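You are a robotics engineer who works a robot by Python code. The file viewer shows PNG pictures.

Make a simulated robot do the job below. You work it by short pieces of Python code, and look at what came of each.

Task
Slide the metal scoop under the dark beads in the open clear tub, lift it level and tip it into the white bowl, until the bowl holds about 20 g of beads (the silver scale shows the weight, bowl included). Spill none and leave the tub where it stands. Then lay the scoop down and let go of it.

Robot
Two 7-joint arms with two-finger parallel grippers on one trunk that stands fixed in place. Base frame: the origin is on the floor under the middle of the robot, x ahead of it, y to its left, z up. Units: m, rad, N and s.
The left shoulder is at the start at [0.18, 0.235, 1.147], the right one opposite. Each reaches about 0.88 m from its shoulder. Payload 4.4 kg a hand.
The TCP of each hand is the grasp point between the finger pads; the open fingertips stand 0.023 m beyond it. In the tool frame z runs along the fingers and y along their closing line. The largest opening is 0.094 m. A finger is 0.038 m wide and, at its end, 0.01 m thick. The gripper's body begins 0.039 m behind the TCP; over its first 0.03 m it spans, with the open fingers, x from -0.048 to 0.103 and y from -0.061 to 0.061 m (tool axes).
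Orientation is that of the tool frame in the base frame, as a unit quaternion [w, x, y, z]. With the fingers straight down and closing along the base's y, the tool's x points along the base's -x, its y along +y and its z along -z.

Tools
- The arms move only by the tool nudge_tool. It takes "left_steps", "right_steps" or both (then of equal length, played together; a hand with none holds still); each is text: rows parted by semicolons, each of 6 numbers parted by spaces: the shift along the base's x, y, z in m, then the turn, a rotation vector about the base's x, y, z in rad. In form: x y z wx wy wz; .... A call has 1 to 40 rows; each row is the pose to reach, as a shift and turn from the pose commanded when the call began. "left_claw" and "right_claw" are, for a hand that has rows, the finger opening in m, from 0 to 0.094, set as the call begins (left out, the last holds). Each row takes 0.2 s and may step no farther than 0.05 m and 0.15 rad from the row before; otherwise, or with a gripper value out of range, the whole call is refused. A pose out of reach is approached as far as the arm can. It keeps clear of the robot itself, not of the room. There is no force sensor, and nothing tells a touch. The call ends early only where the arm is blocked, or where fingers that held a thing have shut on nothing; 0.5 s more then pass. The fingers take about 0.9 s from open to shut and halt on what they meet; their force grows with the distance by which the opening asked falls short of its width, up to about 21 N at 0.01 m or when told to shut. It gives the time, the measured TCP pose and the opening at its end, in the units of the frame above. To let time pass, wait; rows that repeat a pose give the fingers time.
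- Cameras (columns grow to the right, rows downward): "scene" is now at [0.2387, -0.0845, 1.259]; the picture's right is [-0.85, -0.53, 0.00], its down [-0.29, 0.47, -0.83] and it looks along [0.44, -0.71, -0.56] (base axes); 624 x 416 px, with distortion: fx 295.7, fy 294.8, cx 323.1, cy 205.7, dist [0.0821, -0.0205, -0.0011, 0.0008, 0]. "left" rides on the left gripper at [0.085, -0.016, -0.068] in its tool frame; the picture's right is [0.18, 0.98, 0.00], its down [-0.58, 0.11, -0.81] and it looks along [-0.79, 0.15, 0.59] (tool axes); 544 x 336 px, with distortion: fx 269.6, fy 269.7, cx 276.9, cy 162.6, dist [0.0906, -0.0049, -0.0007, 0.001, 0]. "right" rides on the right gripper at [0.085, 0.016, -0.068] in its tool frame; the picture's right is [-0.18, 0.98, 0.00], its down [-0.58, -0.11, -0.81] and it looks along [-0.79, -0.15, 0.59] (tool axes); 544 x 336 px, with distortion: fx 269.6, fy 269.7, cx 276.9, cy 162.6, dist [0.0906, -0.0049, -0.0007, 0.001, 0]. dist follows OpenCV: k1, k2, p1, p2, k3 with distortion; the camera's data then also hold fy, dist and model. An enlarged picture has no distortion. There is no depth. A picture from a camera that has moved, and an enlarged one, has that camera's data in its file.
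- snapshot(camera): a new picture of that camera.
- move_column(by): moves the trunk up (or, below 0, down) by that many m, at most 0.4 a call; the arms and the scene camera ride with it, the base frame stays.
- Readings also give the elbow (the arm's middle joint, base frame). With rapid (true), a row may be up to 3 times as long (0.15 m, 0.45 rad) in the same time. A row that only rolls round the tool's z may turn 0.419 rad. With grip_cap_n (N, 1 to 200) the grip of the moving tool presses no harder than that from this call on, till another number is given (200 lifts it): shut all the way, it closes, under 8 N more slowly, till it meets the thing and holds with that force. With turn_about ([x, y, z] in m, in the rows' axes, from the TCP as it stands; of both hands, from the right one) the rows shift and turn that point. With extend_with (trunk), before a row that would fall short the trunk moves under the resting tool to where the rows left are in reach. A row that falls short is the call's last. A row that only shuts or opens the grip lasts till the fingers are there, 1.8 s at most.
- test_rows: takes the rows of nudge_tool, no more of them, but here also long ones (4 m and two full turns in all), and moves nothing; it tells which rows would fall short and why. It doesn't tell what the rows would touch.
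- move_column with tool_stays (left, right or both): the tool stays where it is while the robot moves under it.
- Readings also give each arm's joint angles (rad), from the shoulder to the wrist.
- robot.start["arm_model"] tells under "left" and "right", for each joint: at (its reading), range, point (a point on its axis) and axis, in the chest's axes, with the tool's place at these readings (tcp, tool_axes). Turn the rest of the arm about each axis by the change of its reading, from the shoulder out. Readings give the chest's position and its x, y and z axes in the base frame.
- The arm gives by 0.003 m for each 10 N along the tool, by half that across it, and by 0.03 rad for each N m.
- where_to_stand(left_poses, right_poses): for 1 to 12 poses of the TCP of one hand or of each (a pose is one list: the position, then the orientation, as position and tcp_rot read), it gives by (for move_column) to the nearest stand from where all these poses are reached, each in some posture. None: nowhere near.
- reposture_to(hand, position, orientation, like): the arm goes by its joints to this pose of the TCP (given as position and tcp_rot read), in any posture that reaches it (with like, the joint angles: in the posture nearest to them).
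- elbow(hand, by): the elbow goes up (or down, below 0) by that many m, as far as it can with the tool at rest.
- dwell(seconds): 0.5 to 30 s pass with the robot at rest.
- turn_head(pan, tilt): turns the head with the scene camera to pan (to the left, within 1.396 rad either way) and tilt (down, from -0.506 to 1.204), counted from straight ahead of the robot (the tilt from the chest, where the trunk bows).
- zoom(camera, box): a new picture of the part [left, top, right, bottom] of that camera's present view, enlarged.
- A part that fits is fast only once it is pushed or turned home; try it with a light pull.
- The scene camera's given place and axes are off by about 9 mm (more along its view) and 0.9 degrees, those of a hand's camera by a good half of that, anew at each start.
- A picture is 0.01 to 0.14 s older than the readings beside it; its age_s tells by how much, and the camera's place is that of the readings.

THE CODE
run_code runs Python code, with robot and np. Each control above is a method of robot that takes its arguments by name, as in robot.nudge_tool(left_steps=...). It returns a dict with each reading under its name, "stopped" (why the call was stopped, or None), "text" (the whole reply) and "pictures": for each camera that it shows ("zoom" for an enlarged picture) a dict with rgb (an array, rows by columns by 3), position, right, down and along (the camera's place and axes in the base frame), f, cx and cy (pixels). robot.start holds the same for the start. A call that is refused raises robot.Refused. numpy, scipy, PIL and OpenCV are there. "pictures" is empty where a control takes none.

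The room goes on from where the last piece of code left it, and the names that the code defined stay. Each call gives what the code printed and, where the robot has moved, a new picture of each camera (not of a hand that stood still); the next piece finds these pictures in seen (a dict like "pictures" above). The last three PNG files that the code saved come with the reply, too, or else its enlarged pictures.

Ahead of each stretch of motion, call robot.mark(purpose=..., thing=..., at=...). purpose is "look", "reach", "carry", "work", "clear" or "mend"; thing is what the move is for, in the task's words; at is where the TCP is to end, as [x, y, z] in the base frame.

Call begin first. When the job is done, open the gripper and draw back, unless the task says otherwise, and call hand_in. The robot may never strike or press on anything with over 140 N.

Request:
begin()

```text
The code runs in /workdir/runs/start0.
t: 0.0
left_position: [0.5504, -0.0206, 1.2205]
left_tcp_rot: [-0.001, 0.0, 1.0, -0.001]
left_width: 0.0941
left_joint angles: [2.073, 0.681, -0.848, 1.763, -1.276, 2.011, -1.494]
left_elbow: [0.5426, 0.2919, 1.2281]
right_position: [0.3682, -0.4543, 1.1939]
right_tcp_rot: [0.0, 0.0, 1.0, 0.0]
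right_width: 0.0941
right_joint angles: [-0.634, 1.548, 1.656, 2.211, 2.089, -2.011, 0.634]
right_elbow: [0.1039, -0.6108, 1.1976]
trunk travel left (down, up): [-0.142, 0.247]
chest position: [0.1311, 0.0001, 1.1349]
chest axes: [[0.9205, 0.0, -0.3908], [0.0, 1.0, 0.0], [0.3908, 0.0, 0.9205]]
head pan, tilt: [-1.016, 0.588]
at 0 s; pictures: scene, right, left
```

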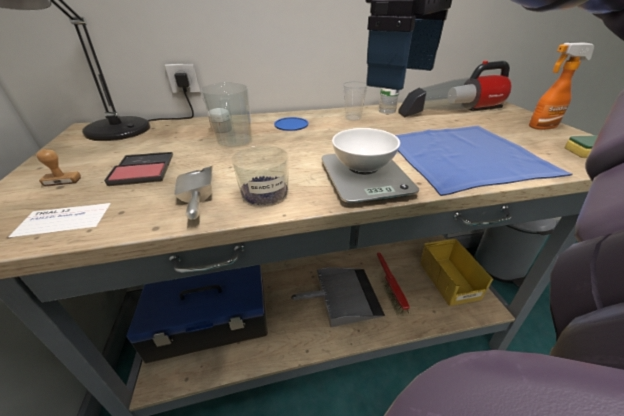

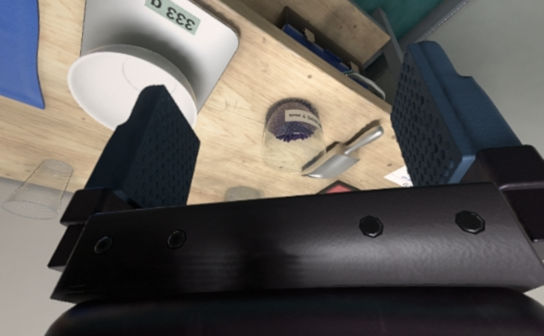

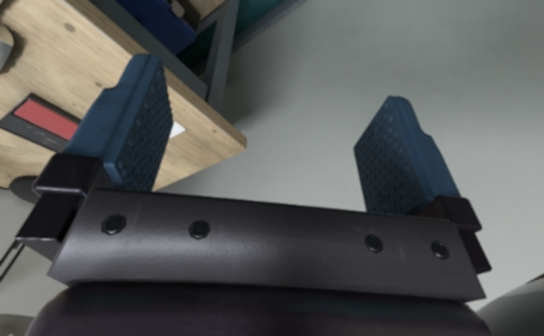

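```python
import json
print(robot.start.keys())
print(robot.start['text'])
print(json.dumps(robot.start['arm_model'],default=lambda o:o.tolist() if hasattr(o,'tolist') else str(o)))
for k,p in robot.start['pictures'].items():
    print(k,{a:b for a,b in p.items() if a!='rgb'})
z1=robot.zoom(camera='scene',box=[160,130,310,230])
z2=robot.zoom(camera='scene',box=[305,115,440,215])
z3=robot.zoom(camera='right',box=[250,85,400,195])
for z in (z1,z2,z3):
    p=z['pictures']['zoom'];print(p['rgb'].shape,{a:b for a,b in p.items() if a!='rgb'})
```

```text
dict_keys(['stopped', 'text', 't', 'left_position', 'left_tcp_rot', 'left_width', 'left_joint angles', 'left_elbow', 'right_position', 'right_tcp_rot', 'right_width', 'right_joint angles', 'right_elbow', 'trunk travel left (down, up)', 'chest position', 'chest axes', 'head pan, tilt', 'pictures', 'arm_model'])
t: 0.0
left_position: [0.5504, -0.0206, 1.2205]
left_tcp_rot: [-0.001, 0.0, 1.0, -0.001]
left_width: 0.0941
left_joint angles: [2.073, 0.681, -0.848, 1.763, -1.276, 2.011, -1.494]
left_elbow: [0.5426, 0.2919, 1.2281]
right_position: [0.3682, -0.4543, 1.1939]
right_tcp_rot: [0.0, 0.0, 1.0, 0.0]
right_width: 0.0941
right_joint angles: [-0.634, 1.548, 1.656, 2.211, 2.089, -2.011, 0.634]
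right_elbow: [0.1039, -0.6108, 1.1976]
trunk travel left (down, up): [-0.142, 0.247]
chest position: [0.1311, 0.0001, 1.1349]
chest axes: [[0.9205, 0.0, -0.3908], [0.0, 1.0, 0.0], [0.3908, 0.0, 0.9205]]
head pan, tilt: [-1.016, 0.588]
{"left": {"at": [2.07363, 0.67998, -0.84771, 1.76348, -1.27636, 2.00992, -1.49418], "range": [[-1.15192, 2.96706], [-0.40143, 2.56563], [-2.56563, 2.56563], [0.03491, 2.51327], [-2.86234, 2.86234], [-2.00713, 2.00713], [-3.00197, 3.00197]], "point": [[0.02, 0.1708, 0.0], [0.0391, 0.2352, 0.0309], [0.1305, 0.2601, 0.0913], [0.3414, 0.2906, 0.2471], [0.3409, 0.1924, 0.307], [0.2869, -0.0197, 0.3927], [0.3084, -0.0197, 0.3421]], "axis": [[0.0, -0.9553, -0.2955], [-0.4819, -0.2589, 0.8371], [-0.8138, -0.222, -0.5371], [0.5763, -0.4279, -0.6962], [0.2297, 0.9024, -0.3645], [0.9178, -0.0762, 0.3896], [-0.3908, 0.0001, 0.9205]], "slides": [false, false, false, false, false, false, false], "tcp": [0.3502, -0.0197, 0.2436], "tool_axes": [[-0.9205, -0.0003, -0.3908], [-0.0002, 1.0, -0.0002], [0.3908, -0.0001, -0.9205]]}, "right": {"at": [-0.63321, 1.54741, 1.65579, 2.21063, 2.08898, -2.0101, 0.63408], "range": [[-1.15192, 2.96706], [-0.40143, 2.56563], [-2.56563, 2.56563], [0.03491, 2.51327], [-2.86234, 2.86234], [-2.00713, 2.00713], [-3.00197, 3.00197]], "point": [[0.02, -0.1708, 0.0], [0.0071, -0.2435, 0.004], [-0.0141, -0.3538, 0.008], [-0.0478, -0.613, 0.0449], [0.0126, -0.5799, 0.137], [0.1315, -0.4539, 0.2958], [0.153, -0.454, 0.2452]], "axis": [[0.0, -0.9553, 0.2955], [-0.8061, 0.1749, 0.5653], [-0.1881, -0.9815, 0.0354], [-0.8508, 0.1808, 0.4934], [0.5059, 0.5358, 0.676], [0.5449, -0.806, 0.2311], [0.3901, -0.0003, -0.9208]], "slides": [false, false, false, false, false, false, false], "tcp": [0.1947, -0.454, 0.1467], "tool_axes": [[-0.9208,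 0.0006, -0.3901], [0.0007, 1.0, 0.0], [0.3901, -0.0003, -0.9208]]}}
scene {'position': array([ 0.2387, -0.0845,  1.259 ]), 'right': array([-0.8502, -0.5265,  0.    ]), 'down': array([-0.2925,  0.4723, -0.8315]), 'along': array([ 0.4378, -0.707 , -0.5555]), 'f': 295.7, 'cx': 323.1, 'cy': 205.7, 'fy': 294.8, 'dist': array([ 0.0821, -0.0205, -0.0011,  0.0008,  0.    ]), 'model': 'radial', 'age_s': 0.049}
right {'position': array([ 0.2829, -0.4375,  1.2623]), 'right': array([1.862e-01, 9.825e-01, 3.000e-04]), 'down': array([ 0.5819, -0.1104,  0.8057]), 'along': array([ 0.7917, -0.1499, -0.5923]), 'f': 269.6, 'cx': 276.9, 'cy': 162.6, 'fy': 269.7, 'dist': array([ 0.0906, -0.0049, -0.0007,  0.001 ,  0.    ]), 'model': 'radial', 'age_s': 0.029}
left {'position': array([ 0.4644, -0.0357,  1.2904]), 'right': array([-0.1847,  0.9828,  0.0011]), 'down': array([0.5818, 0.1085, 0.8061]), 'along': array([ 0.7921,  0.1495, -0.5918]), 'f': 269.6, 'cx': 276.9, 'cy': 162.6, 'fy': 269.7, 'dist': array([ 0.0906, -0.0049, -0.0007,  0.001 ,  0.    ]), 'model': 'radial', 'age_s': 0.05}
(414, 624, 3) {'position': array([ 0.2387, -0.0845,  1.259 ]), 'right': array([-0.8502, -0.5265,  0.    ]), 'down': array([-0.2925,  0.4723, -0.8315]), 'along': array([ 0.4378, -0.707 , -0.5555]), 'f': 1226.1, 'cx': 670.0, 'cy': 312.7, 'age_s': 0.049}
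(414, 624, 3) {'position': array([ 0.2387, -0.0845,  1.259 ]), 'right': array([-0.8502, -0.5265,  0.    ]), 'down': array([-0.2925,  0.4723, -0.8315]), 'along': array([ 0.4378, -0.707 , -0.5555]), 'f': 1230.0, 'cx': 109.6, 'cy': 375.0, 'age_s': 0.049}
(333, 544, 3) {'position': array([ 0.2829, -0.4375,  1.2623]), 'right': array([1.862e-01, 9.825e-01, 3.000e-04]), 'down': array([ 0.5819, -0.1104,  0.8057]), 'along': array([ 0.7917, -0.1499, -0.5923]), 'f': 821.5, 'cx': 128.9, 'cy': 234.1, 'age_s': 0.029}
at 0 s; pictures: 002_zoom.png, 003_zoom.png, 004_zoom.png
```

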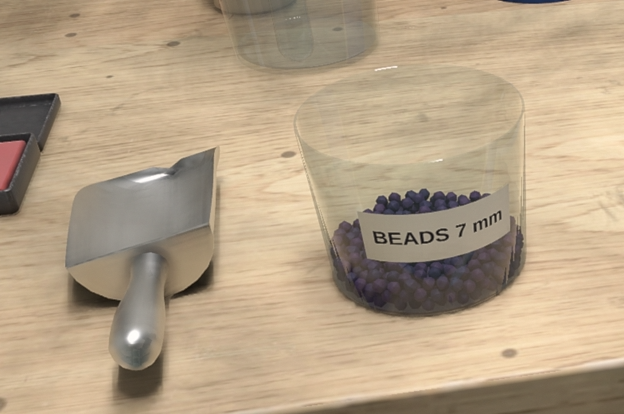

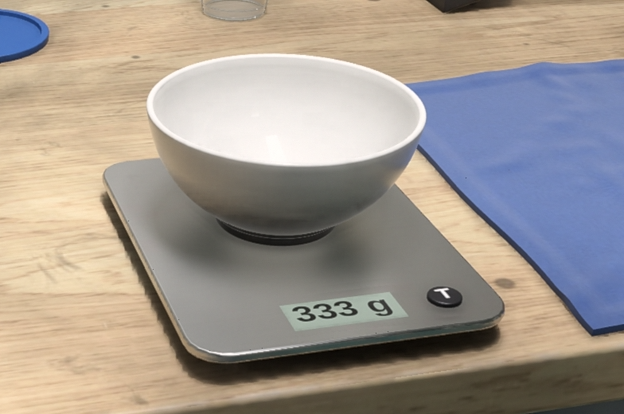

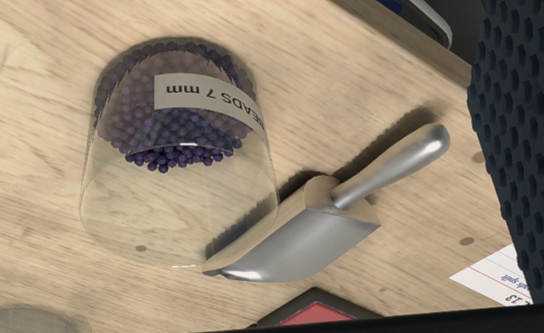

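```python
import cv2
from PIL import Image
from scipy.spatial.transform import Rotation as Rot
np.set_printoptions(precision=4,suppress=True,linewidth=160)
def ray(p,u,v):
    if 'dist' in p and p.get('dist') is not None:
        K=np.array([[p['f'],0,p['cx']],[0,p.get('fy',p['f']),p['cy']],[0,0,1]])
        x,y=cv2.undistortPoints(np.array([[[u,v]]],float),K,np.array(p['dist']))[0,0]
    else:
        x=(u-p['cx'])/p['f'];y=(v-p['cy'])/p.get('fy',p['f'])
    d=x*p['right']+y*p['down']+p['along']
    return np.array(p['position']),d/np.linalg.norm(d)
def proj(p,X):
    X=np.atleast_2d(X)-p['position']
    c=np.stack([X@p['right'],X@p['down'],X@p['along']],1)
    K=np.array([[p['f'],0,p['cx']],[0,p.get('fy',p['f']),p['cy']],[0,0,1]])
    d=np.array(p['dist']) if p.get('dist') is not None else np.zeros(5)
    return cv2.projectPoints(c,np.zeros(3),np.zeros(3),K,d)[0][:,0]
def tri(*rs):
    A=np.zeros((3,3));b=np.zeros(3)
    for o,d in rs:
        M=np.eye(3)-np.outer(d,d);A+=M;b+=M@o
    X=np.linalg.solve(A,b)
    return X,[round(float(np.linalg.norm(np.cross(X-o,d))),4) for o,d in rs]
def onz(p,u,v,z):
    o,d=ray(p,u,v);return o+d*(z-o[2])/d[2]
def Z(cam,box):
    return robot.zoom(camera=cam,box=box)['pictures']['zoom']
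S0=robot.start['pictures']
A1=z1['pictures']['zoom'];A2=z2['pictures']['zoom'];A3=z3['pictures']['zoom']
B1=Z('scene',[145,158,249,228])
B2=Z('right',[297,115,392,185])
B3=Z('scene',[210,140,314,210])
for p in (B1,B2,B3): print(p['rgb'].shape,p['f'],p['cx'],p['cy'])
```

```text
(414, 624, 3) 1754.5 1045.8 281.7
(333, 544, 3) 1286.6 -45.6 226.1
(414, 624, 3) 1750.5 670.0 388.1
at 0 s; pictures: 005_zoom.png, 006_zoom.png, 007_zoom.png
```

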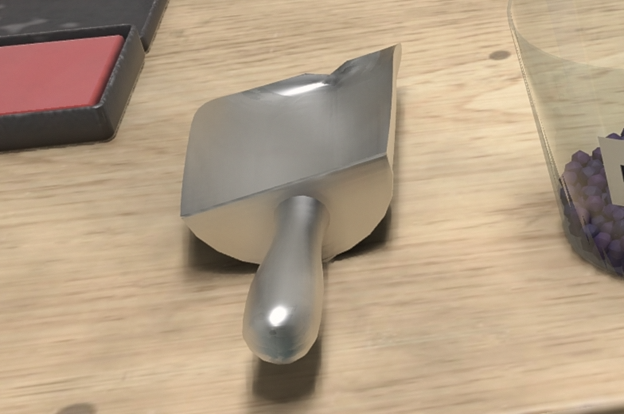

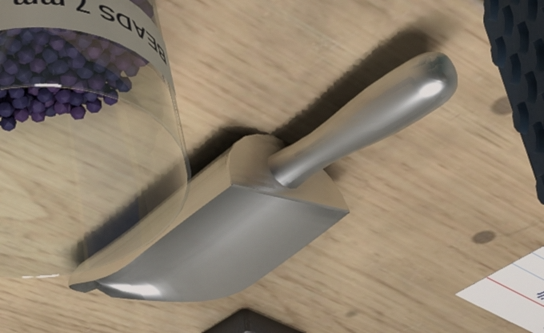

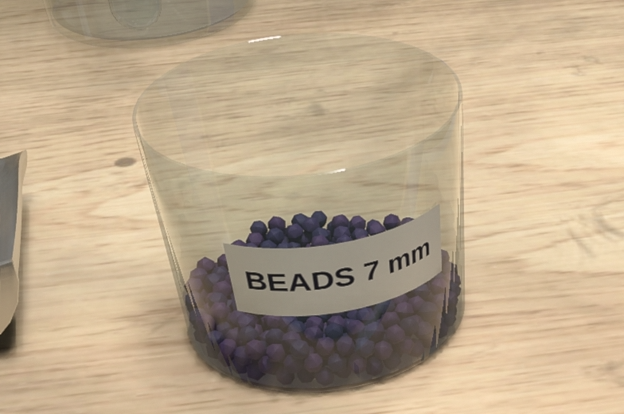

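```python
def T(n,*a):
    X,e=tri(*[ray(p,*uv) for p,uv in a]);print(n,X,e);return X
bl=T('backL',(B1,(181,215)),(B2,(349,211)))
br=T('backR',(B1,(387,155)),(B2,(233,184)))
fr=T('frontR',(B1,(399,44)),(B2,(70,286)))
he=T('handle end ctr',(B1,(282,326)),(B2,(432,79)))
hb=T('handle base',(B1,(302,215)),(B2,(285,170)))
k1=T('knot1',(B1,(499,55)),(A3,(141,248)))
k2=T('knot2',(B1,(75,411)),(B2,(484,237)))
k2=T('knot2b',(B1,(75,411)),(B2,(503,105)))
cc=T('card corner',(S0['scene'],(110.5,203.5)),(B2,(456,294)))
T('label TR',(B3,(439,204)),(A3,(155,108)))
T('label BR',(B3,(441,271)),(A3,(155,75)))
T('disp',(A2,(343,310)),(S0['right'],(172,13)))
print(np.linalg.norm(bl-br),np.linalg.norm(fr-br),np.linalg.norm(he-hb))
C1=Z('right',[55,0,250,130])
C2=Z('right',[250,95,340,180])
C3=Z('left',[0,0,140,150])
```

```text
backL [ 0.7364 -0.355   0.9487] [0.0086, 0.0086]
backR [ 0.6896 -0.4036  0.9627] [0.0079, 0.0079]
frontR [ 0.7662 -0.4744  0.9528] [0.0096, 0.0096]
handle end ctr [ 0.6563 -0.331   0.9497] [0.007, 0.007]
handle base [ 0.7097 -0.3808  0.9441] [0.0085, 0.0085]
knot1 [ 0.7605 -0.5165  0.9313] [0.0104, 0.0104]
knot2 [ 0.7474 -0.299   0.9282] [0.0189, 0.0189]
knot2b [ 0.7127 -0.291   0.9202] [0.0075, 0.0075]
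card corner [ 0.8548 -0.2923  0.9209] [0.0085, 0.0085]
label TR [ 0.5639 -0.4762  0.9881] [0.007, 0.007]
label BR [ 0.5656 -0.4761  0.9631] [0.0065, 0.0065]
disp [ 0.4083 -0.5748  0.9569] [0.0025, 0.0025]
0.06888939239640943 0.10479551614289155 0.07326591543904647
at 0 s; pictures: 008_zoom.png, 009_zoom.png, 010_zoom.png
```

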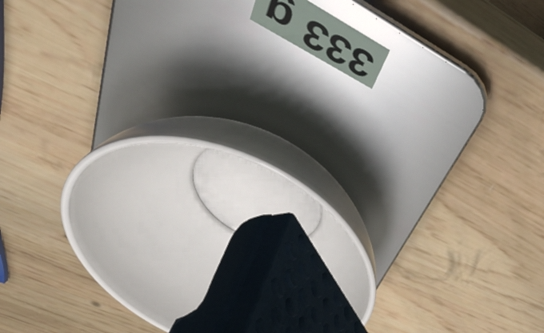

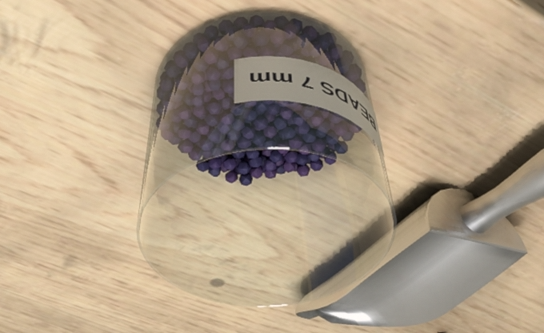

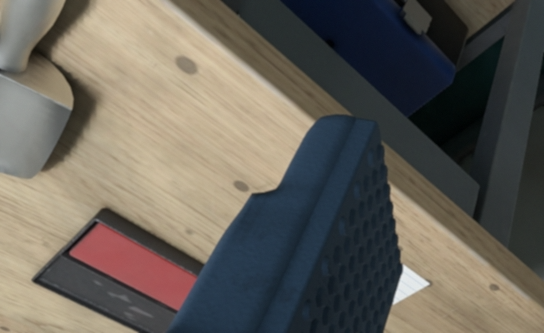

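```python
import time,pickle
def mosaic(cam,scale=4,region=None):
    W,H=(624,416) if cam=='scene' else (544,336)
    if region is None: region=[0,0,W,H]
    tw,th=W/scale,H/scale
    nx=max(1,int(np.ceil((region[2]-region[0]-tw)/(tw*0.8)))+1);ny=max(1,int(np.ceil((region[3]-region[1]-th)/(th*0.8)))+1)
    tiles=[]
    for y in np.linspace(region[1],max(region[1],region[3]-th),ny):
        for x in np.linspace(region[0],max(region[0],region[2]-tw),nx):
            tiles.append(Z(cam,[int(x),int(y),int(min(W,x+tw)),int(min(H,y+th))]))
    f0=295.7 if cam=='scene' else 269.6
    f=f0*scale
    x0=min(-t['cx']/t['f'] for t in tiles);x1=max((t['rgb'].shape[1]-t['cx'])/t['f'] for t in tiles)
    y0=min(-t['cy']/t['f'] for t in tiles);y1=max((t['rgb'].shape[0]-t['cy'])/t['f'] for t in tiles)
    cx=-x0*f;cy=-y0*f;w=int((x1-x0)*f);h=int((y1-y0)*f)
    acc=np.zeros((h,w,3),np.float32);ws=np.zeros((h,w),np.float32)
    for t in tiles:
        s=f/t['f'];M=np.array([[s,0,cx-s*t['cx']],[0,s,cy-s*t['cy']]])
        hh,ww=t['rgb'].shape[:2]
        wt=np.outer(np.minimum(np.arange(hh),np.arange(hh)[::-1]),np.minimum(np.arange(ww),np.arange(ww)[::-1])).astype(np.float32)
        wt=cv2.warpAffine(wt,M,(w,h))
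        acc+=cv2.warpAffine(t['rgb'].astype(np.float32),M,(w,h),flags=cv2.INTER_CUBIC,borderMode=cv2.BORDER_REPLICATE)*wt[...,None];ws+=wt
    out={k:tiles[0][k] for k in ('position','right','down','along')}
    out.update(rgb=np.clip(acc/np.maximum(ws,1e-6)[...,None],0,255).astype(np.uint8),f=f,cx=cx,cy=cy,cam=cam)
    return out
def save(img,n): Image.fromarray(img).save(n)
t0=time.time()
MS0=mosaic('scene',4,[0,0,624,300]);print(time.time()-t0)
MR0=mosaic('right',3,[0,0,460,230]);print(time.time()-t0)
ML0=mosaic('left',3,[0,0,260,210]);print(time.time()-t0)
save(MS0['rgb'],'ms0.png');save(MR0['rgb'],'mr0.png');save(ML0['rgb'],'ml0.png')
print(MS0['rgb'].shape,MR0['rgb'].shape,ML0['rgb'].shape)
print(robot.snapshot(camera='scene')['text'])
```

```text
17.89542269706726
24.89904499053955
30.197258472442627
(1178, 2395, 3) (673, 1337, 3) (614, 760, 3)
taken
at 0 s; pictures: mr0.png, ml0.png
```

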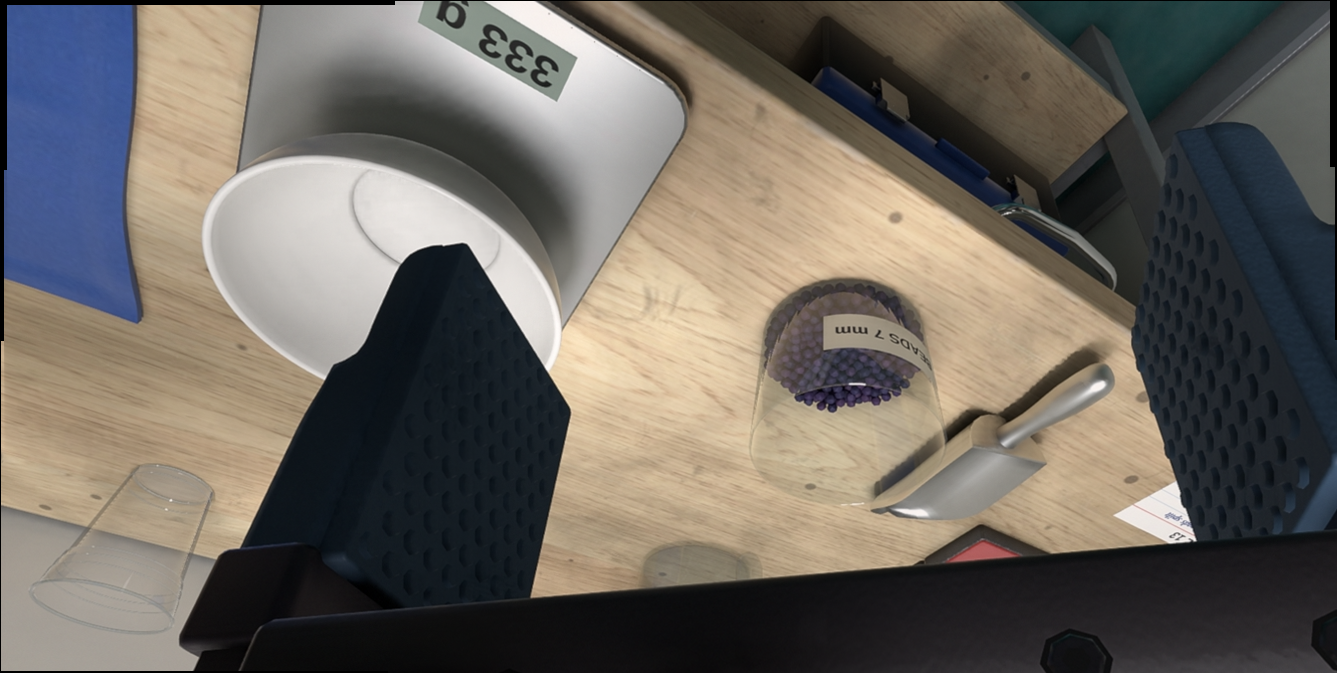

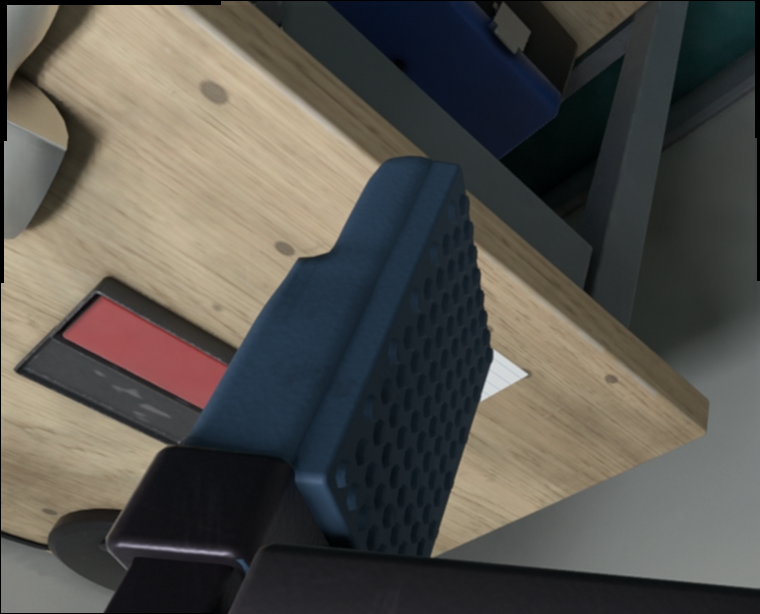

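View /workdir/runs/start0/ms0.png

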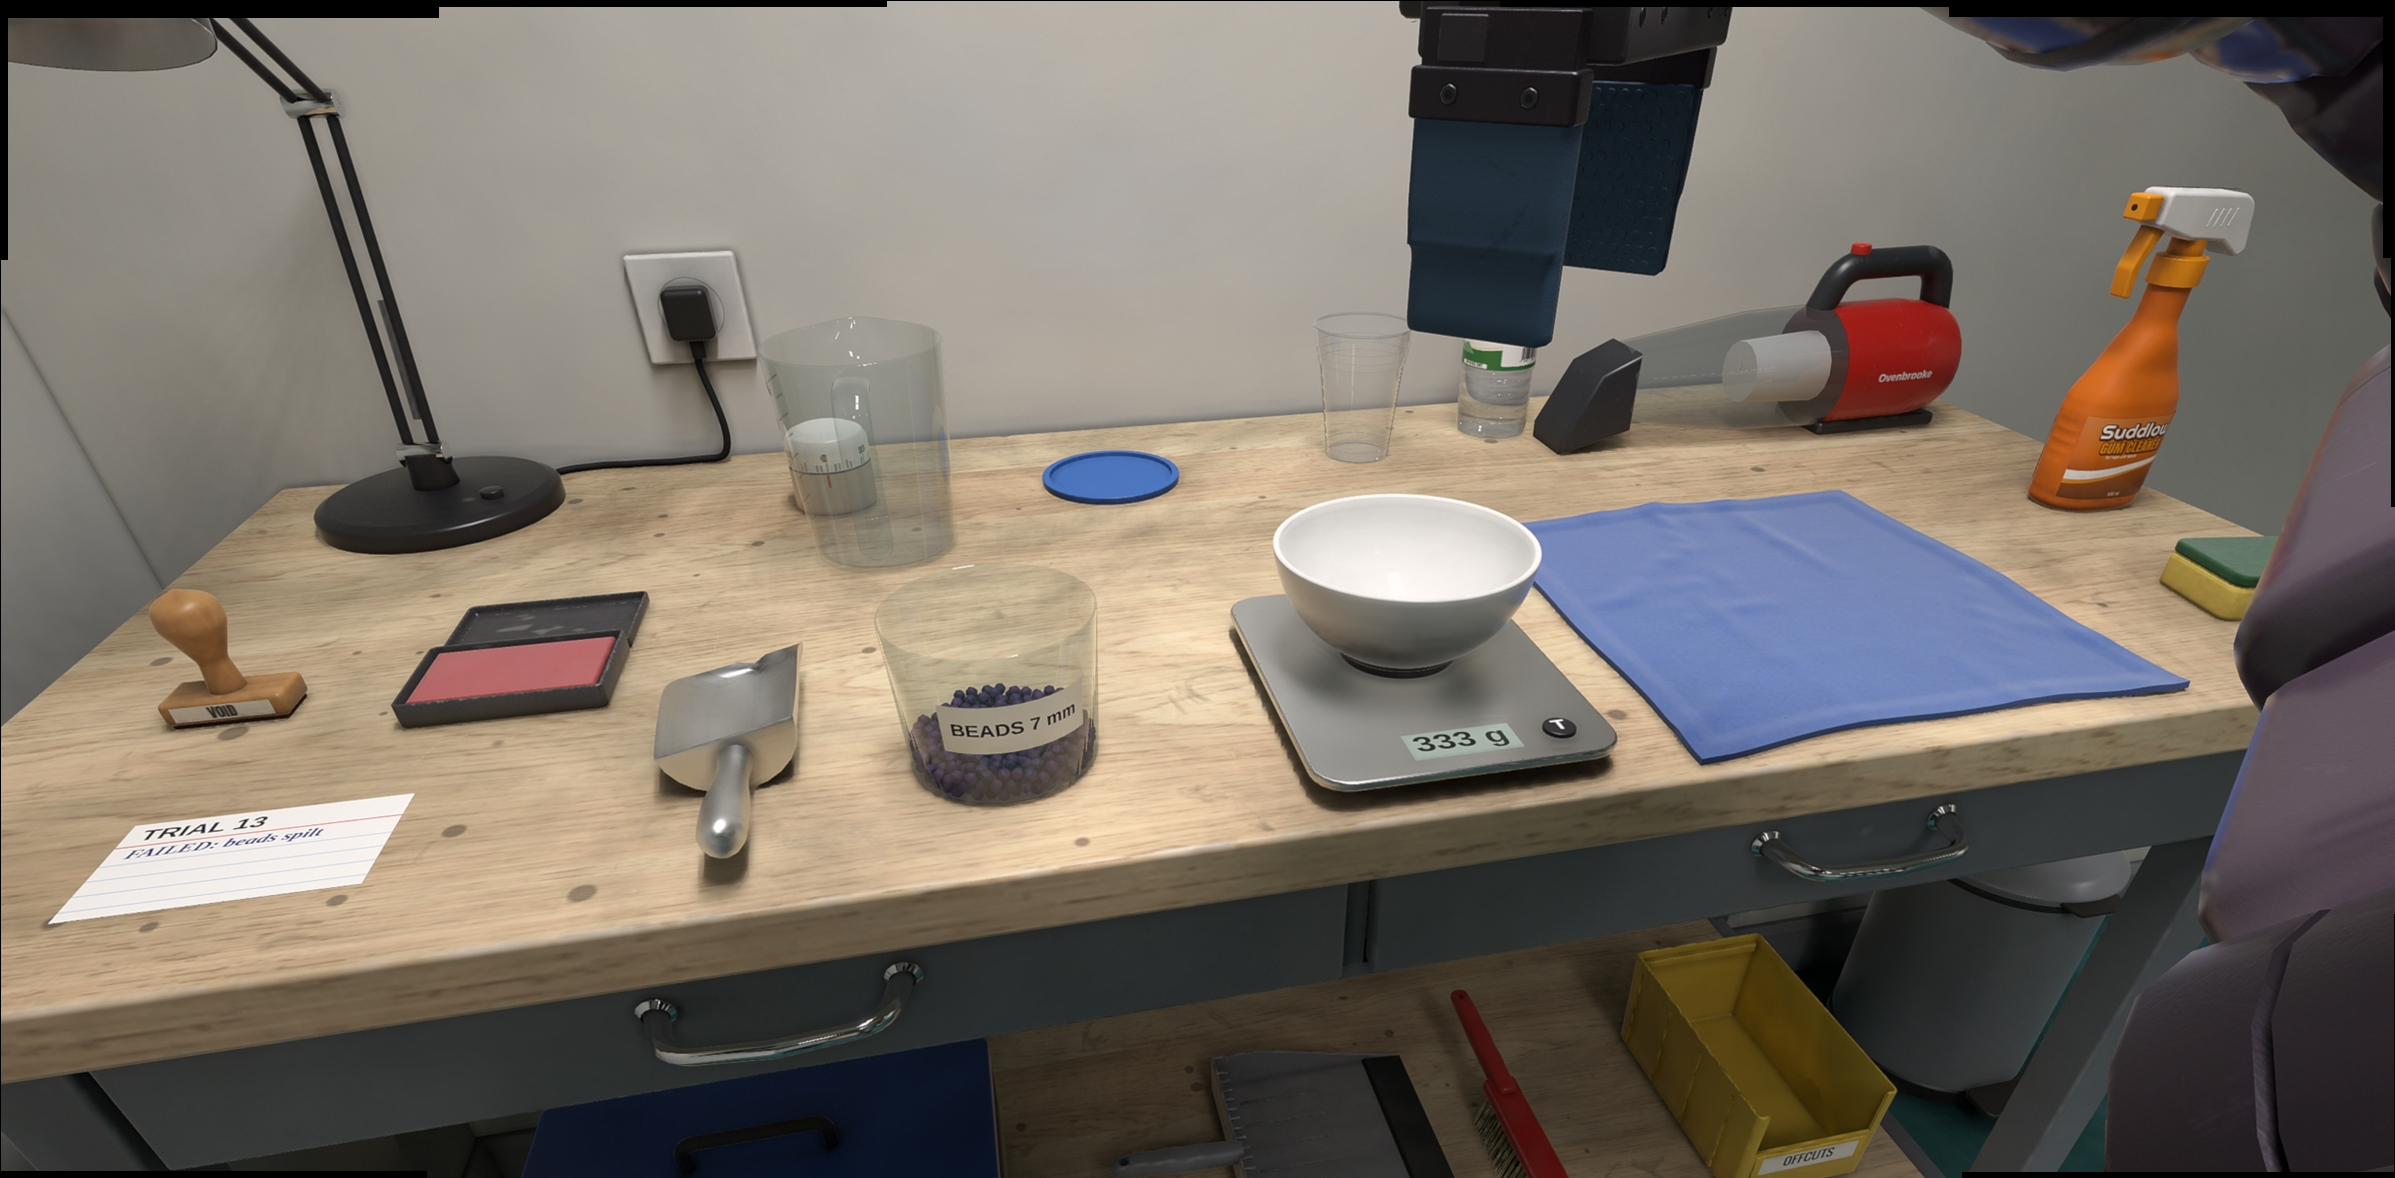

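```python
def projn(p,X):
    X=np.asarray(X,float)-p['position']
    zc=X@p['along']
    return np.stack([p['f']*(X@p['right'])/zc+p['cx'],p['f']*(X@p['down'])/zc+p['cy']],-1)
def ortho(p,z,xr=(0.2,1.05),yr=(-1.05,-0.1),res=0.001):
    xs=np.arange(xr[1],xr[0],-res);ys=np.arange(yr[1],yr[0],-res)
    Y,X=np.meshgrid(ys,xs)
    P=np.stack([X,Y,np.full_like(X,z)],-1)
    uv=projn(p,P).astype(np.float32)
    return cv2.remap(p['rgb'],uv[...,0],uv[...,1],cv2.INTER_LINEAR),P
oS,PP=ortho(MS0,0.92);oR,_=ortho(MR0,0.92);oL,_=ortho(ML0,0.92)
save(oS,'oS.png');save(oR,'oR.png');save(oL,'oL.png')
```

```text
at 0 s; pictures: oS.png, oR.png, oL.png
```

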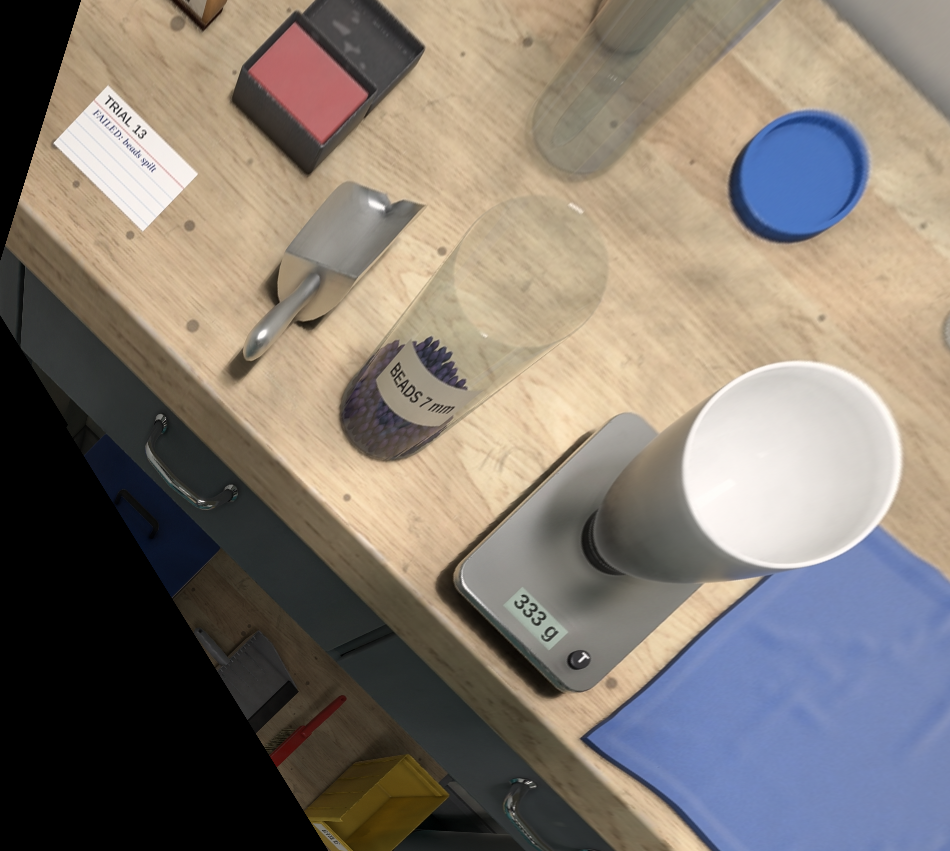

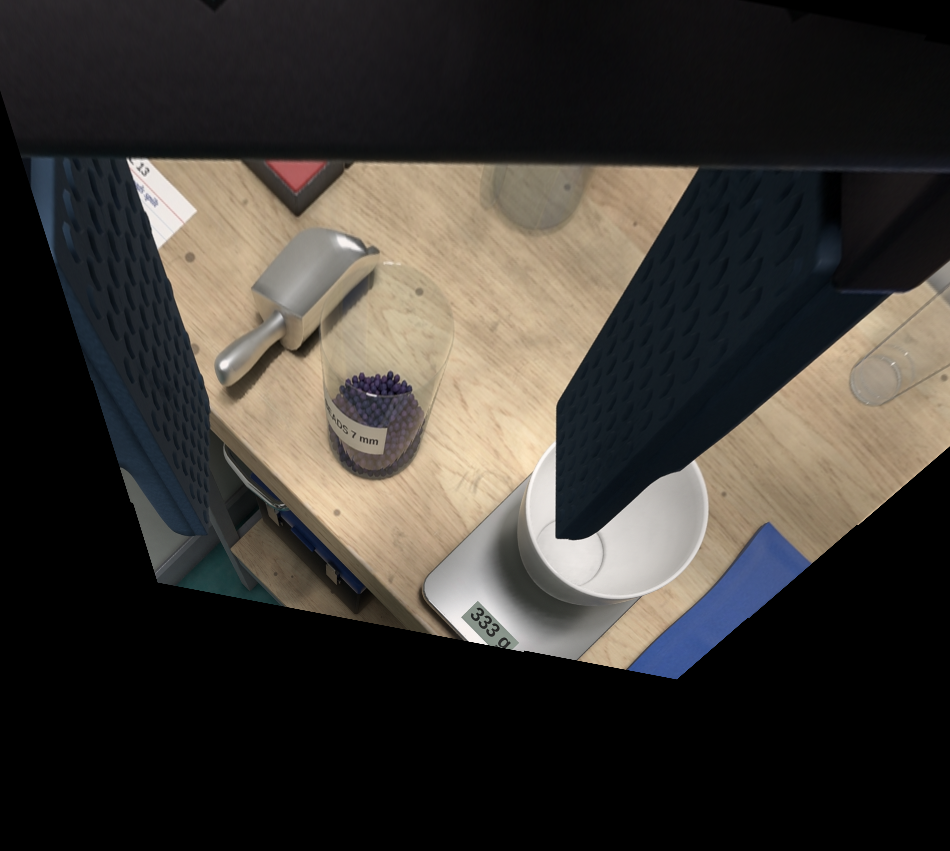

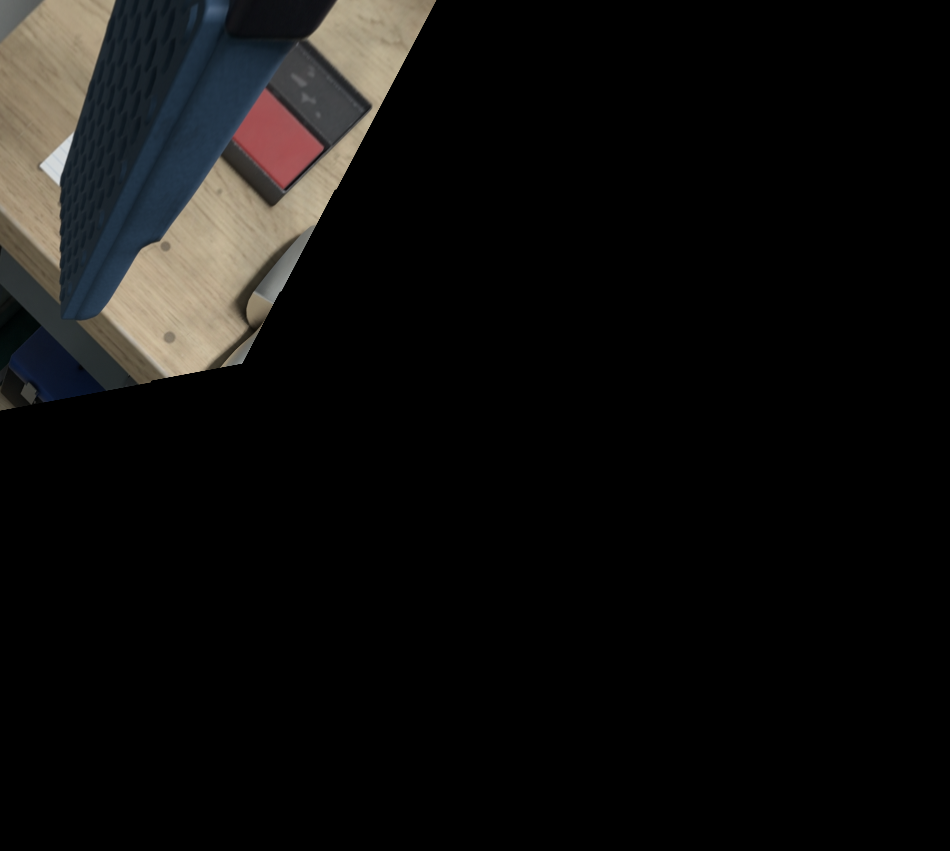

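```python
from scipy.optimize import least_squares
CAL={'scene':np.zeros(6),'right':np.zeros(6),'left':np.zeros(6)};ZT=0.92
def cor(p,cam=None,cal=None):
    cam=cam or p['cam'];c=(cal or CAL)[cam]
    Rm=np.stack([p['right'],p['down'],p['along']],1)
    U,_,Vt=np.linalg.svd(Rm);Rm=U@Vt
    R2=Rm@Rot.from_rotvec(c[3:]).as_matrix()
    q=dict(p);q.update(position=p['position']+Rm@c[:3],right=R2[:,0],down=R2[:,1],along=R2[:,2],cam=cam)
    return q
def onzn(p,uv,z):
    uv=np.asarray(uv,float)
    d=((uv[...,0]-p['cx'])/p['f'])[...,None]*p['right']+((uv[...,1]-p['cy'])/p['f'])[...,None]*p['down']+p['along']
    return p['position']+d*((z-p['position'][2])/d[...,2])[...,None]
def o2px(p,pts): 
    pts=np.array(pts,float)
    return projn(p,np.stack([1.05-pts[:,1]*.001,-0.1-pts[:,0]*.001,np.full(len(pts),0.92)],1))
pairs=[(MS0,MR0,o2px(MS0,[(189.5,225.5),(442,251),(346.5,497),(614,125),(197,174)]),o2px(MR0,[(189.5,257),(419,291.5),(336.5,512),(567,187),(196,210)])),
(MS0,ML0,o2px(MS0,[(189.5,225.5),(192.5,325.5),(54,143)]),o2px(ML0,[(165.5,246),(169,337),(40,166)])),
(MS0,MR0,np.array([[1410,411.]]),np.array([[44,507.]]))]
extra=[]
def fit(pairs,sig=1.0,verbose=True):
    global CAL,ZT
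    def un(x): return {'scene':x[0:6],'right':x[6:12],'left':x[12:18]},x[18]
    def res(x,parts=False):
        cal,z=un(x);r=[]
        for a,b,ua,ub in pairs:
            w=min(1,np.sqrt(20/len(ua)))
            r.append((projn(cor(a,cal=cal),onzn(cor(b,cal=cal),ub,z))-ua).ravel()/sig*(1 if parts else w))
        for e in extra: r.append(e(cal,z))
        r.append(x[0:6]/np.array([.005,.005,.008,.009,.009,.009]))
        r.append(x[6:12]/np.array([.003,.003,.004,.005,.005,.005]))
        r.append(x[12:18]/np.array([.003,.003,.004,.005,.005,.005]))
        return r if parts else np.concatenate(r)
    x0=np.r_[CAL['scene'],CAL['right'],CAL['left'],ZT]
    s=least_squares(res,x0,x_scale=0.005,loss='soft_l1',f_scale=2)
    CAL,ZT=un(s.x)
    if verbose:
        print(CAL,ZT);print([round(float(np.sqrt(np.mean(q**2))),2) for q in res(s.x,True)])
        print('sd',np.sqrt(np.diag(np.linalg.inv(s.jac.T@s.jac))))
fit(pairs,1.5)
def hp(img):
    g=cv2.cvtColor(img,cv2.COLOR_RGB2GRAY).astype(np.float32)
    return cv2.GaussianBlur(g,(0,0),0.8)-cv2.GaussianBlur(g,(0,0),6)
def wood(img):
    f=img.astype(np.float32)+1
    return (f[...,0]>85)&(f[...,0]/f[...,2]>1.2)&(f[...,0]/f[...,2]<1.9)&(f[...,0]/f[...,1]<1.35)
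def match(a,b,search=8,half=22,step=24,thr=0.72):
    ca,cb=cor(a),cor(b)
    oa,P=ortho(ca,ZT);ob,_=ortho(cb,ZT)
    front=((P-ca['position'])@ca['along']>0)&((P-cb['position'])@cb['along']>0)
    ha,hb_=hp(oa),hp(ob);m=wood(oa)&wood(ob)&front
    ua=[];ub=[]
    for r in range(half+search,oa.shape[0]-half-search-1,step):
        for c in range(half+search,oa.shape[1]-half-search-1,step):
            if m[r-half-4:r+half+5,c-half-4:c+half+5].mean()<0.995: continue
            t=ha[r-half:r+half+1,c-half:c+half+1];w=hb_[r-half-search:r+half+search+1,c-half-search:c+half+search+1]
            cc=cv2.matchTemplate(w,t,cv2.TM_CCOEFF_NORMED)
            i,j=np.unravel_index(cc.argmax(),cc.shape)
            if cc[i,j]<thr or i in(0,2*search) or j in (0,2*search): continue
            n=cc[i-1:i+2,j-1:j+2]
            g=np.array([n[2,1]-n[0,1],n[1,2]-n[1,0]])/2
            hxy=(n[2,2]+n[0,0]-n[0,2]-n[2,0])/4
            Hs=np.array([[n[2,1]+n[0,1]-2*n[1,1],hxy],[hxy,n[1,2]+n[1,0]-2*n[1,1]]])
            if np.linalg.eigvalsh(Hs).max()>-0.008: continue
            d=-np.linalg.solve(Hs,g)
            if abs(d).max()>1.2: continue
            di,dj=i-search+d[0],j-search+d[1]
            ua.append(projn(ca,P[r,c]));ub.append(projn(cb,P[r,c]+np.array([-di*.001,-dj*.001,0])))
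    print('matches',len(ua))
    return (a,b,np.array(ua),np.array(ub))
P1=[match(MS0,MR0),match(MS0,ML0)]
fit(P1+pairs,1.0)
# fingertip check
tcp=np.array(robot.start['right_position'])
for sy in (1,-1):
    for sx in (1,-1):
        for th in (0,0.01):
            X=tcp+np.array([sx*0.019,sy*(0.047+th),-0.023]);print(sx,sy,th,projn(MS0,X),projn(cor(MS0),X),projn(MR0,X),projn(cor(MR0),X))
```

```text
{'scene': array([-0.0056,  0.0049,  0.0104, -0.0292,  0.0005,  0.0006]), 'right': array([-0.0007,  0.0001,  0.0001, -0.0001, -0.0023, -0.0038]), 'left': array([ 0.0002,  0.0006, -0.005 , -0.0005, -0.0006, -0.0006])} 0.8979009881409146
[0.16, 0.25, 0.16, 1.55, 0.37, 0.53]
sd [0.0031 0.0037 0.0038 0.0039 0.004  0.0031 0.003  0.0025 0.0033 0.0037 0.0039 0.0038 0.0028 0.0026 0.0037 0.0044 0.0046 0.0041 0.0054]
matches 78
matches 12
{'scene': array([-0.0051,  0.0045,  0.0122, -0.0278, -0.0005,  0.0003]), 'right': array([-0.0007,  0.0003,  0.0005, -0.0018, -0.0026, -0.0058]), 'left': array([ 0.0005,  0.0005, -0.0055, -0.001 , -0.0032, -0.0016])} 0.8992128527125947
[0.31, 0.29, 0.43, 0.28, 0.29, 1.51, 0.55, 0.64]
sd [0.0027 0.0029 0.0031 0.002  0.0033 0.0024 0.003  0.0024 0.0031 0.0028 0.0033 0.0029 0.0027 0.0026 0.0035 0.0039 0.0038 0.0035 0.0049]
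1 1 0 [1388.2325  378.9139] [1414.5268  308.9093] [1098.5698  372.8701] [1107.2989  370.9871]
1 1 0.01 [1372.8358  386.6403] [1398.8677  316.4076] [1162.8198  364.8947] [1172.07   363.294]
-1 1 0 [1513.3384  397.6341] [1547.1683  326.9992] [1130.9807  168.3458] [1142.9932  164.6151]
-1 1 0.01 [1499.9148  406.1798] [1533.7001  335.3158] [1214.9278  154.9378] [1227.8308  151.451 ]
1 -1 0 [1506.9191  319.3536] [1534.6066  251.4087] [558.9875 439.8489] [564.6876 435.4355]
1 -1 0.01 [1517.3121  314.1382] [1545.0688  246.3989] [507.6409 446.2226] [513.1779 441.5535]
-1 -1 0 [1615.8519  332.3723] [1649.4316  263.851 ] [447.7555 277.4704] [454.8412 271.3949]
-1 -1 0.01 [1624.7482  326.7088] [1658.2573  258.4011] [384.7    287.5416] [391.5386 281.2175]
at 0 s; pictures: none, as the robot has not moved
```

```python
def crop(p,box,s=3,grid=None,pts=None,lines=None):
    x0,y0,x1,y1=box
    M=np.array([[s,0,-s*x0],[0,s,-s*y0]],float)
    im=cv2.warpAffine(p['rgb'],M,(int((x1-x0)*s),int((y1-y0)*s)),flags=cv2.INTER_CUBIC)
    q=dict(p);q.update(rgb=im,f=p['f']*s,cx=(p['cx']-x0)*s,cy=(p['cy']-y0)*s)
    return q
def draw(p,curves,col=(255,0,0),im=None,dots=False):
    im=p['rgb'].copy() if im is None else im
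    c=cor(p)
    for C in curves:
        uv=projn(c,np.atleast_2d(C))
        if dots or len(uv)==1:
            for u in uv: cv2.circle(im,(int(u[0]*16),int(u[1]*16)),20,col,-1,cv2.LINE_AA,4)
        else: cv2.polylines(im,[(uv*16).astype(np.int32)],False,col,1,cv2.LINE_AA,4)
    return im
for p in (A1,A2,B1,B3): p['cam']='scene'
for p in (A3,B2,C1,C2): p['cam']='right'
C3['cam']='left'
tcp0=np.array(robot.start['right_position'])
def e_f0(cal,z):
    c=cor(MS0,cal=cal)
    a=projn(c,tcp0+np.array([[.019,.057,-.023],[-.019,.057,-.023],[-.019,-.047,-.023]]))
    return np.r_[(a[0]+a[1])/2-np.array([1479,338.5]),a[2]-np.array([1659,276])]/3.0
extra=[e_f0]
fit(P1+pairs,1.0)
def T(n,*a):
    X,e=tri(*[ray(cor(p),*uv) for p,uv in a]);print(n,X,e);return X
bl=T('backL',(B1,(181,215)),(B2,(349,211)),(ML0,(67,150)))
br=T('backR',(B1,(387,155)),(B2,(233,184)))
fr=T('frontR',(B1,(399,44)),(B2,(70,286)))
he=T('handle end ctr',(B1,(282,326)),(B2,(432,79)))
hb=T('handle base',(B1,(302,215)),(B2,(285,170)))
print(np.linalg.norm(bl-br),np.linalg.norm(fr-br),np.linalg.norm(he-hb))
b1=crop(B1,[150,20,430,390],3);b2=crop(B2,[50,30,480,320],3)
save(b1['rgb'],'b1.png');save(b2['rgb'],'b2.png')
```

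```text
{'scene': array([-0.0079,  0.0012,  0.0123, -0.0278, -0.0011, -0.0002]), 'right': array([ 0.001 ,  0.004 ,  0.0015, -0.0022, -0.0019, -0.0062]), 'left': array([ 0.0001,  0.0027, -0.005 , -0.0026, -0.0029, -0.0034])} 0.9031862018456611
[0.31, 0.28, 0.45, 0.29, 0.31, 0.34, 1.55, 0.81, 0.76]
sd [0.0016 0.0013 0.0026 0.002  0.0031 0.0024 0.0028 0.0016 0.0016 0.0029 0.0031 0.0028 0.0026 0.0025 0.0021 0.0039 0.0037 0.0035 0.0034]
backL [ 0.756  -0.3533  0.9295] [0.0006, 0.0002, 0.0005]
backR [ 0.7093 -0.4038  0.9428] [0.0005, 0.0005]
frontR [ 0.7928 -0.4787  0.9288] [0.0007, 0.0007]
handle end ctr [ 0.6717 -0.3282  0.9328] [0.0001, 0.0001]
handle base [ 0.7293 -0.38    0.9241] [0.0003, 0.0003]
0.0700795859033447 0.11309714079401331 0.07797878631131687
at 0 s; pictures: b1.png, b2.png
```

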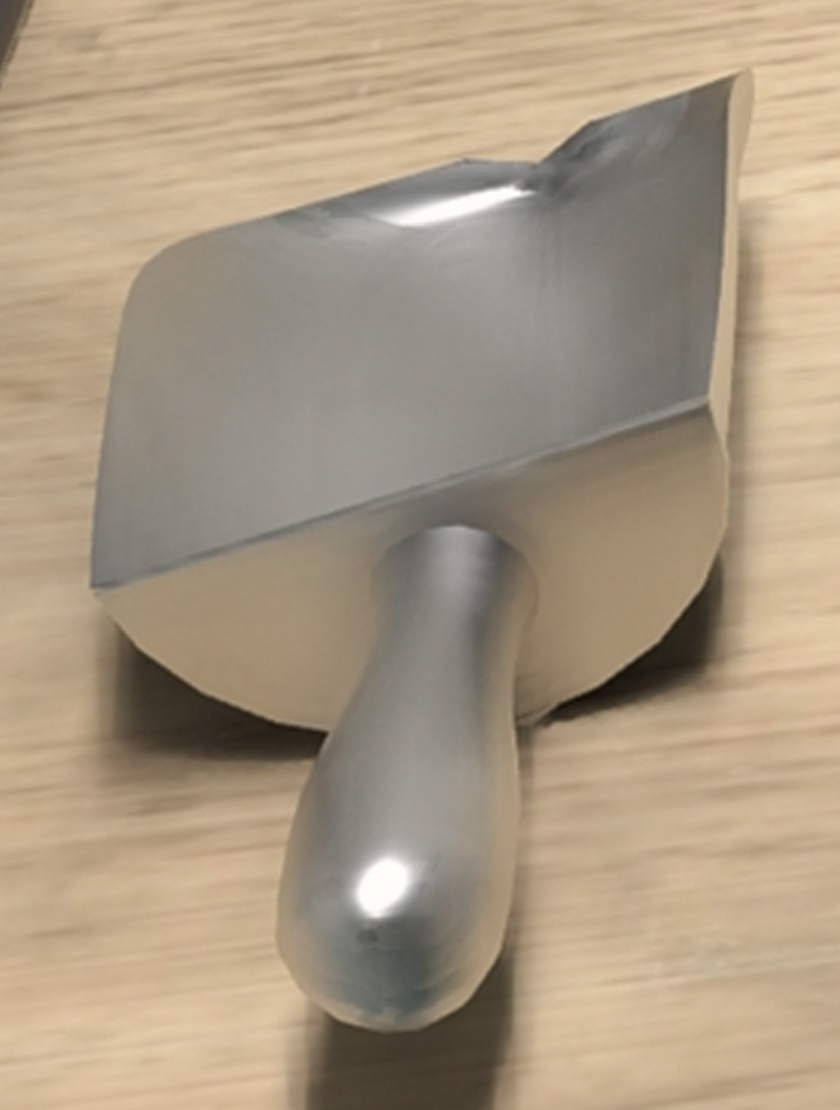

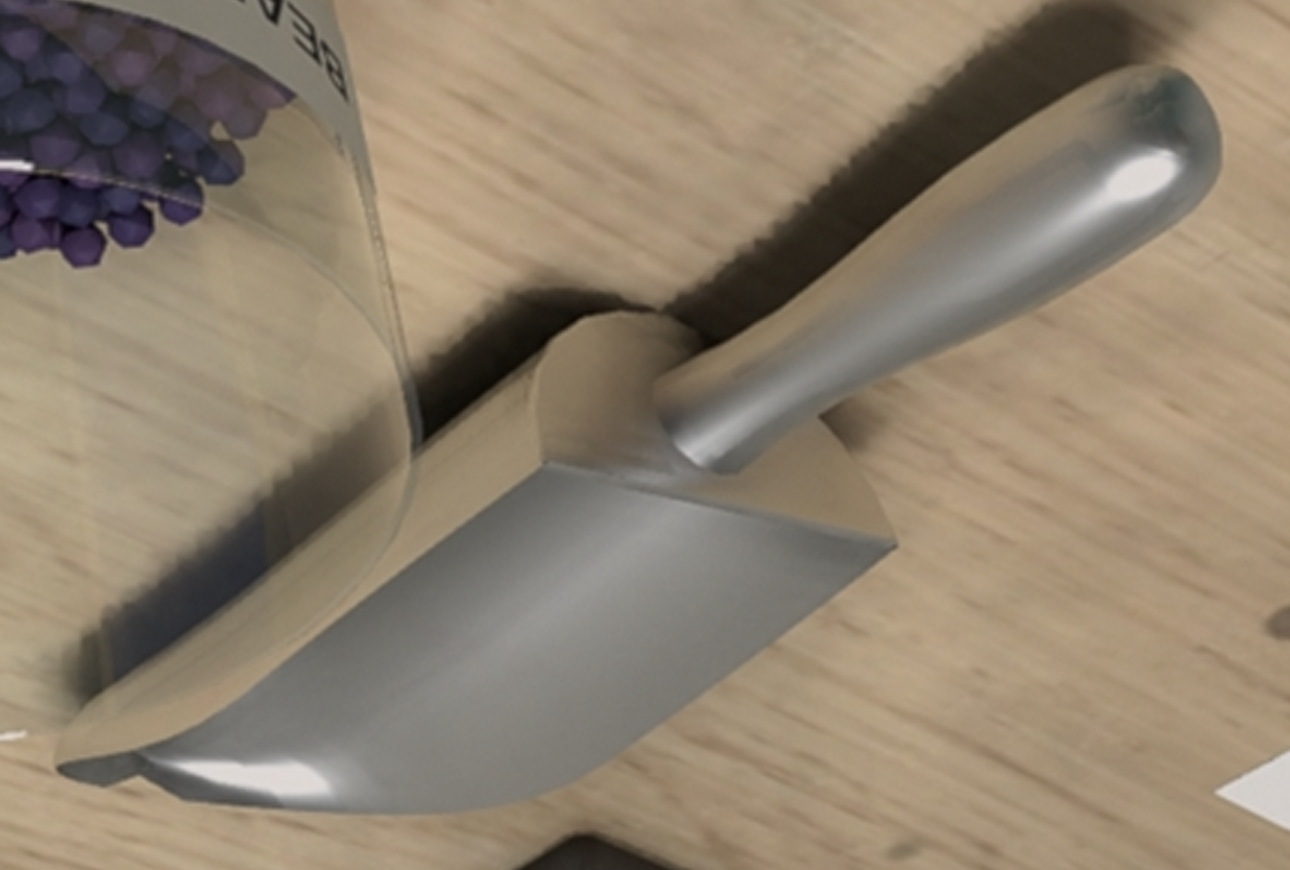

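```python
def circ(c,r,n=120):
    a=np.linspace(0,2*np.pi,n);return np.stack([c[0]+r*np.cos(a),c[1]+r*np.sin(a),np.full(n,c[2])],1)
def fitcirc(obs,x0,fixz=None):
    def res(x):
        z=fixz if fixz is not None else x[2]
        return np.concatenate([np.linalg.norm(onzn(cor(p),np.array(uv,float),z)[:,:2]-x[:2],axis=1)-x[3] for p,uv in obs]+[[(x[2]-z)]])
    s=least_squares(res,x0);print(s.x,np.abs(s.fun).max());return s.x
tub_obs=[(B3,[(134,115),(265,39),(336,171),(463,95),(300,36),(400,45),(200,168),(420,148),(170,72)]),(C2,[(138,235),(265,148),(275,306),(395,235),(205,158),(340,163)])]
tubrim=fitcirc(tub_obs,[0.63,-0.5,1.0,0.055])
tubb_obs=[(B3,[(188,340),(205,365),(250,385),(310,393),(380,382),(430,358),(460,320)]),(C2,[(260,8),(200,20),(168,50),(320,20),(350,48)])]
tubbot=fitcirc(tubb_obs,[0.63,-0.5,0.9,0.05])
tubbot=fitcirc(tubb_obs,[0.63,-0.5,0.9,0.05],ZT)
bowl_obs=[(A2,[(147,105),(280,54),(426,115),(290,168),(200,64),(370,68),(200,152),(380,155)]),(MR0,[(202,235),(310,155),(240,174),(420,180),(500,233),(561,320),(250,327),(320,377)])]
bowlrim=fitcirc(bowl_obs,[0.48,-0.68,1.0,0.075])
save(draw(B3,[circ(tubrim,tubrim[3]),circ(tubbot,tubbot[3]),circ([tubbot[0],tubbot[1],ZT+0.027],tubbot[3])]),'a.png')
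save(draw(C2,[circ(tubrim,tubrim[3]),circ(tubbot,tubbot[3]),circ([tubbot[0],tubbot[1],ZT+0.027],tubbot[3])]),'b.png')
save(draw(A2,[circ(bowlrim,bowlrim[3])]),'c.png')
for n,uv in dict(edge1=(0,1018),edge2=(2240,700),jug=(880,560),lamp=(440,520),lid=(1110,480),pad=(605,712)).items(): print(n,onzn(cor(MS0),uv,ZT))
```

```text
[ 0.6386 -0.4776  0.99    0.0538] 0.0022992721998555746
[ 0.64   -0.4786  0.9034  0.0493] 0.0011191339250453888
[ 0.6402 -0.4787  0.9032  0.0493] 0.0011061664201982707
[ 0.4989 -0.6663  0.9875  0.0744] 0.002409715866121584
edge1 [ 0.8559 -0.1134  0.9032]
edge2 [ 0.0698 -0.8991  0.9032]
jug [ 0.8854 -0.6261  0.9032]
lamp [ 1.2279 -0.502   0.9032]
lid [ 0.8422 -0.8423  0.9032]
pad [ 0.8633 -0.3915  0.9032]
at 0 s; pictures: a.png, b.png, c.png
```

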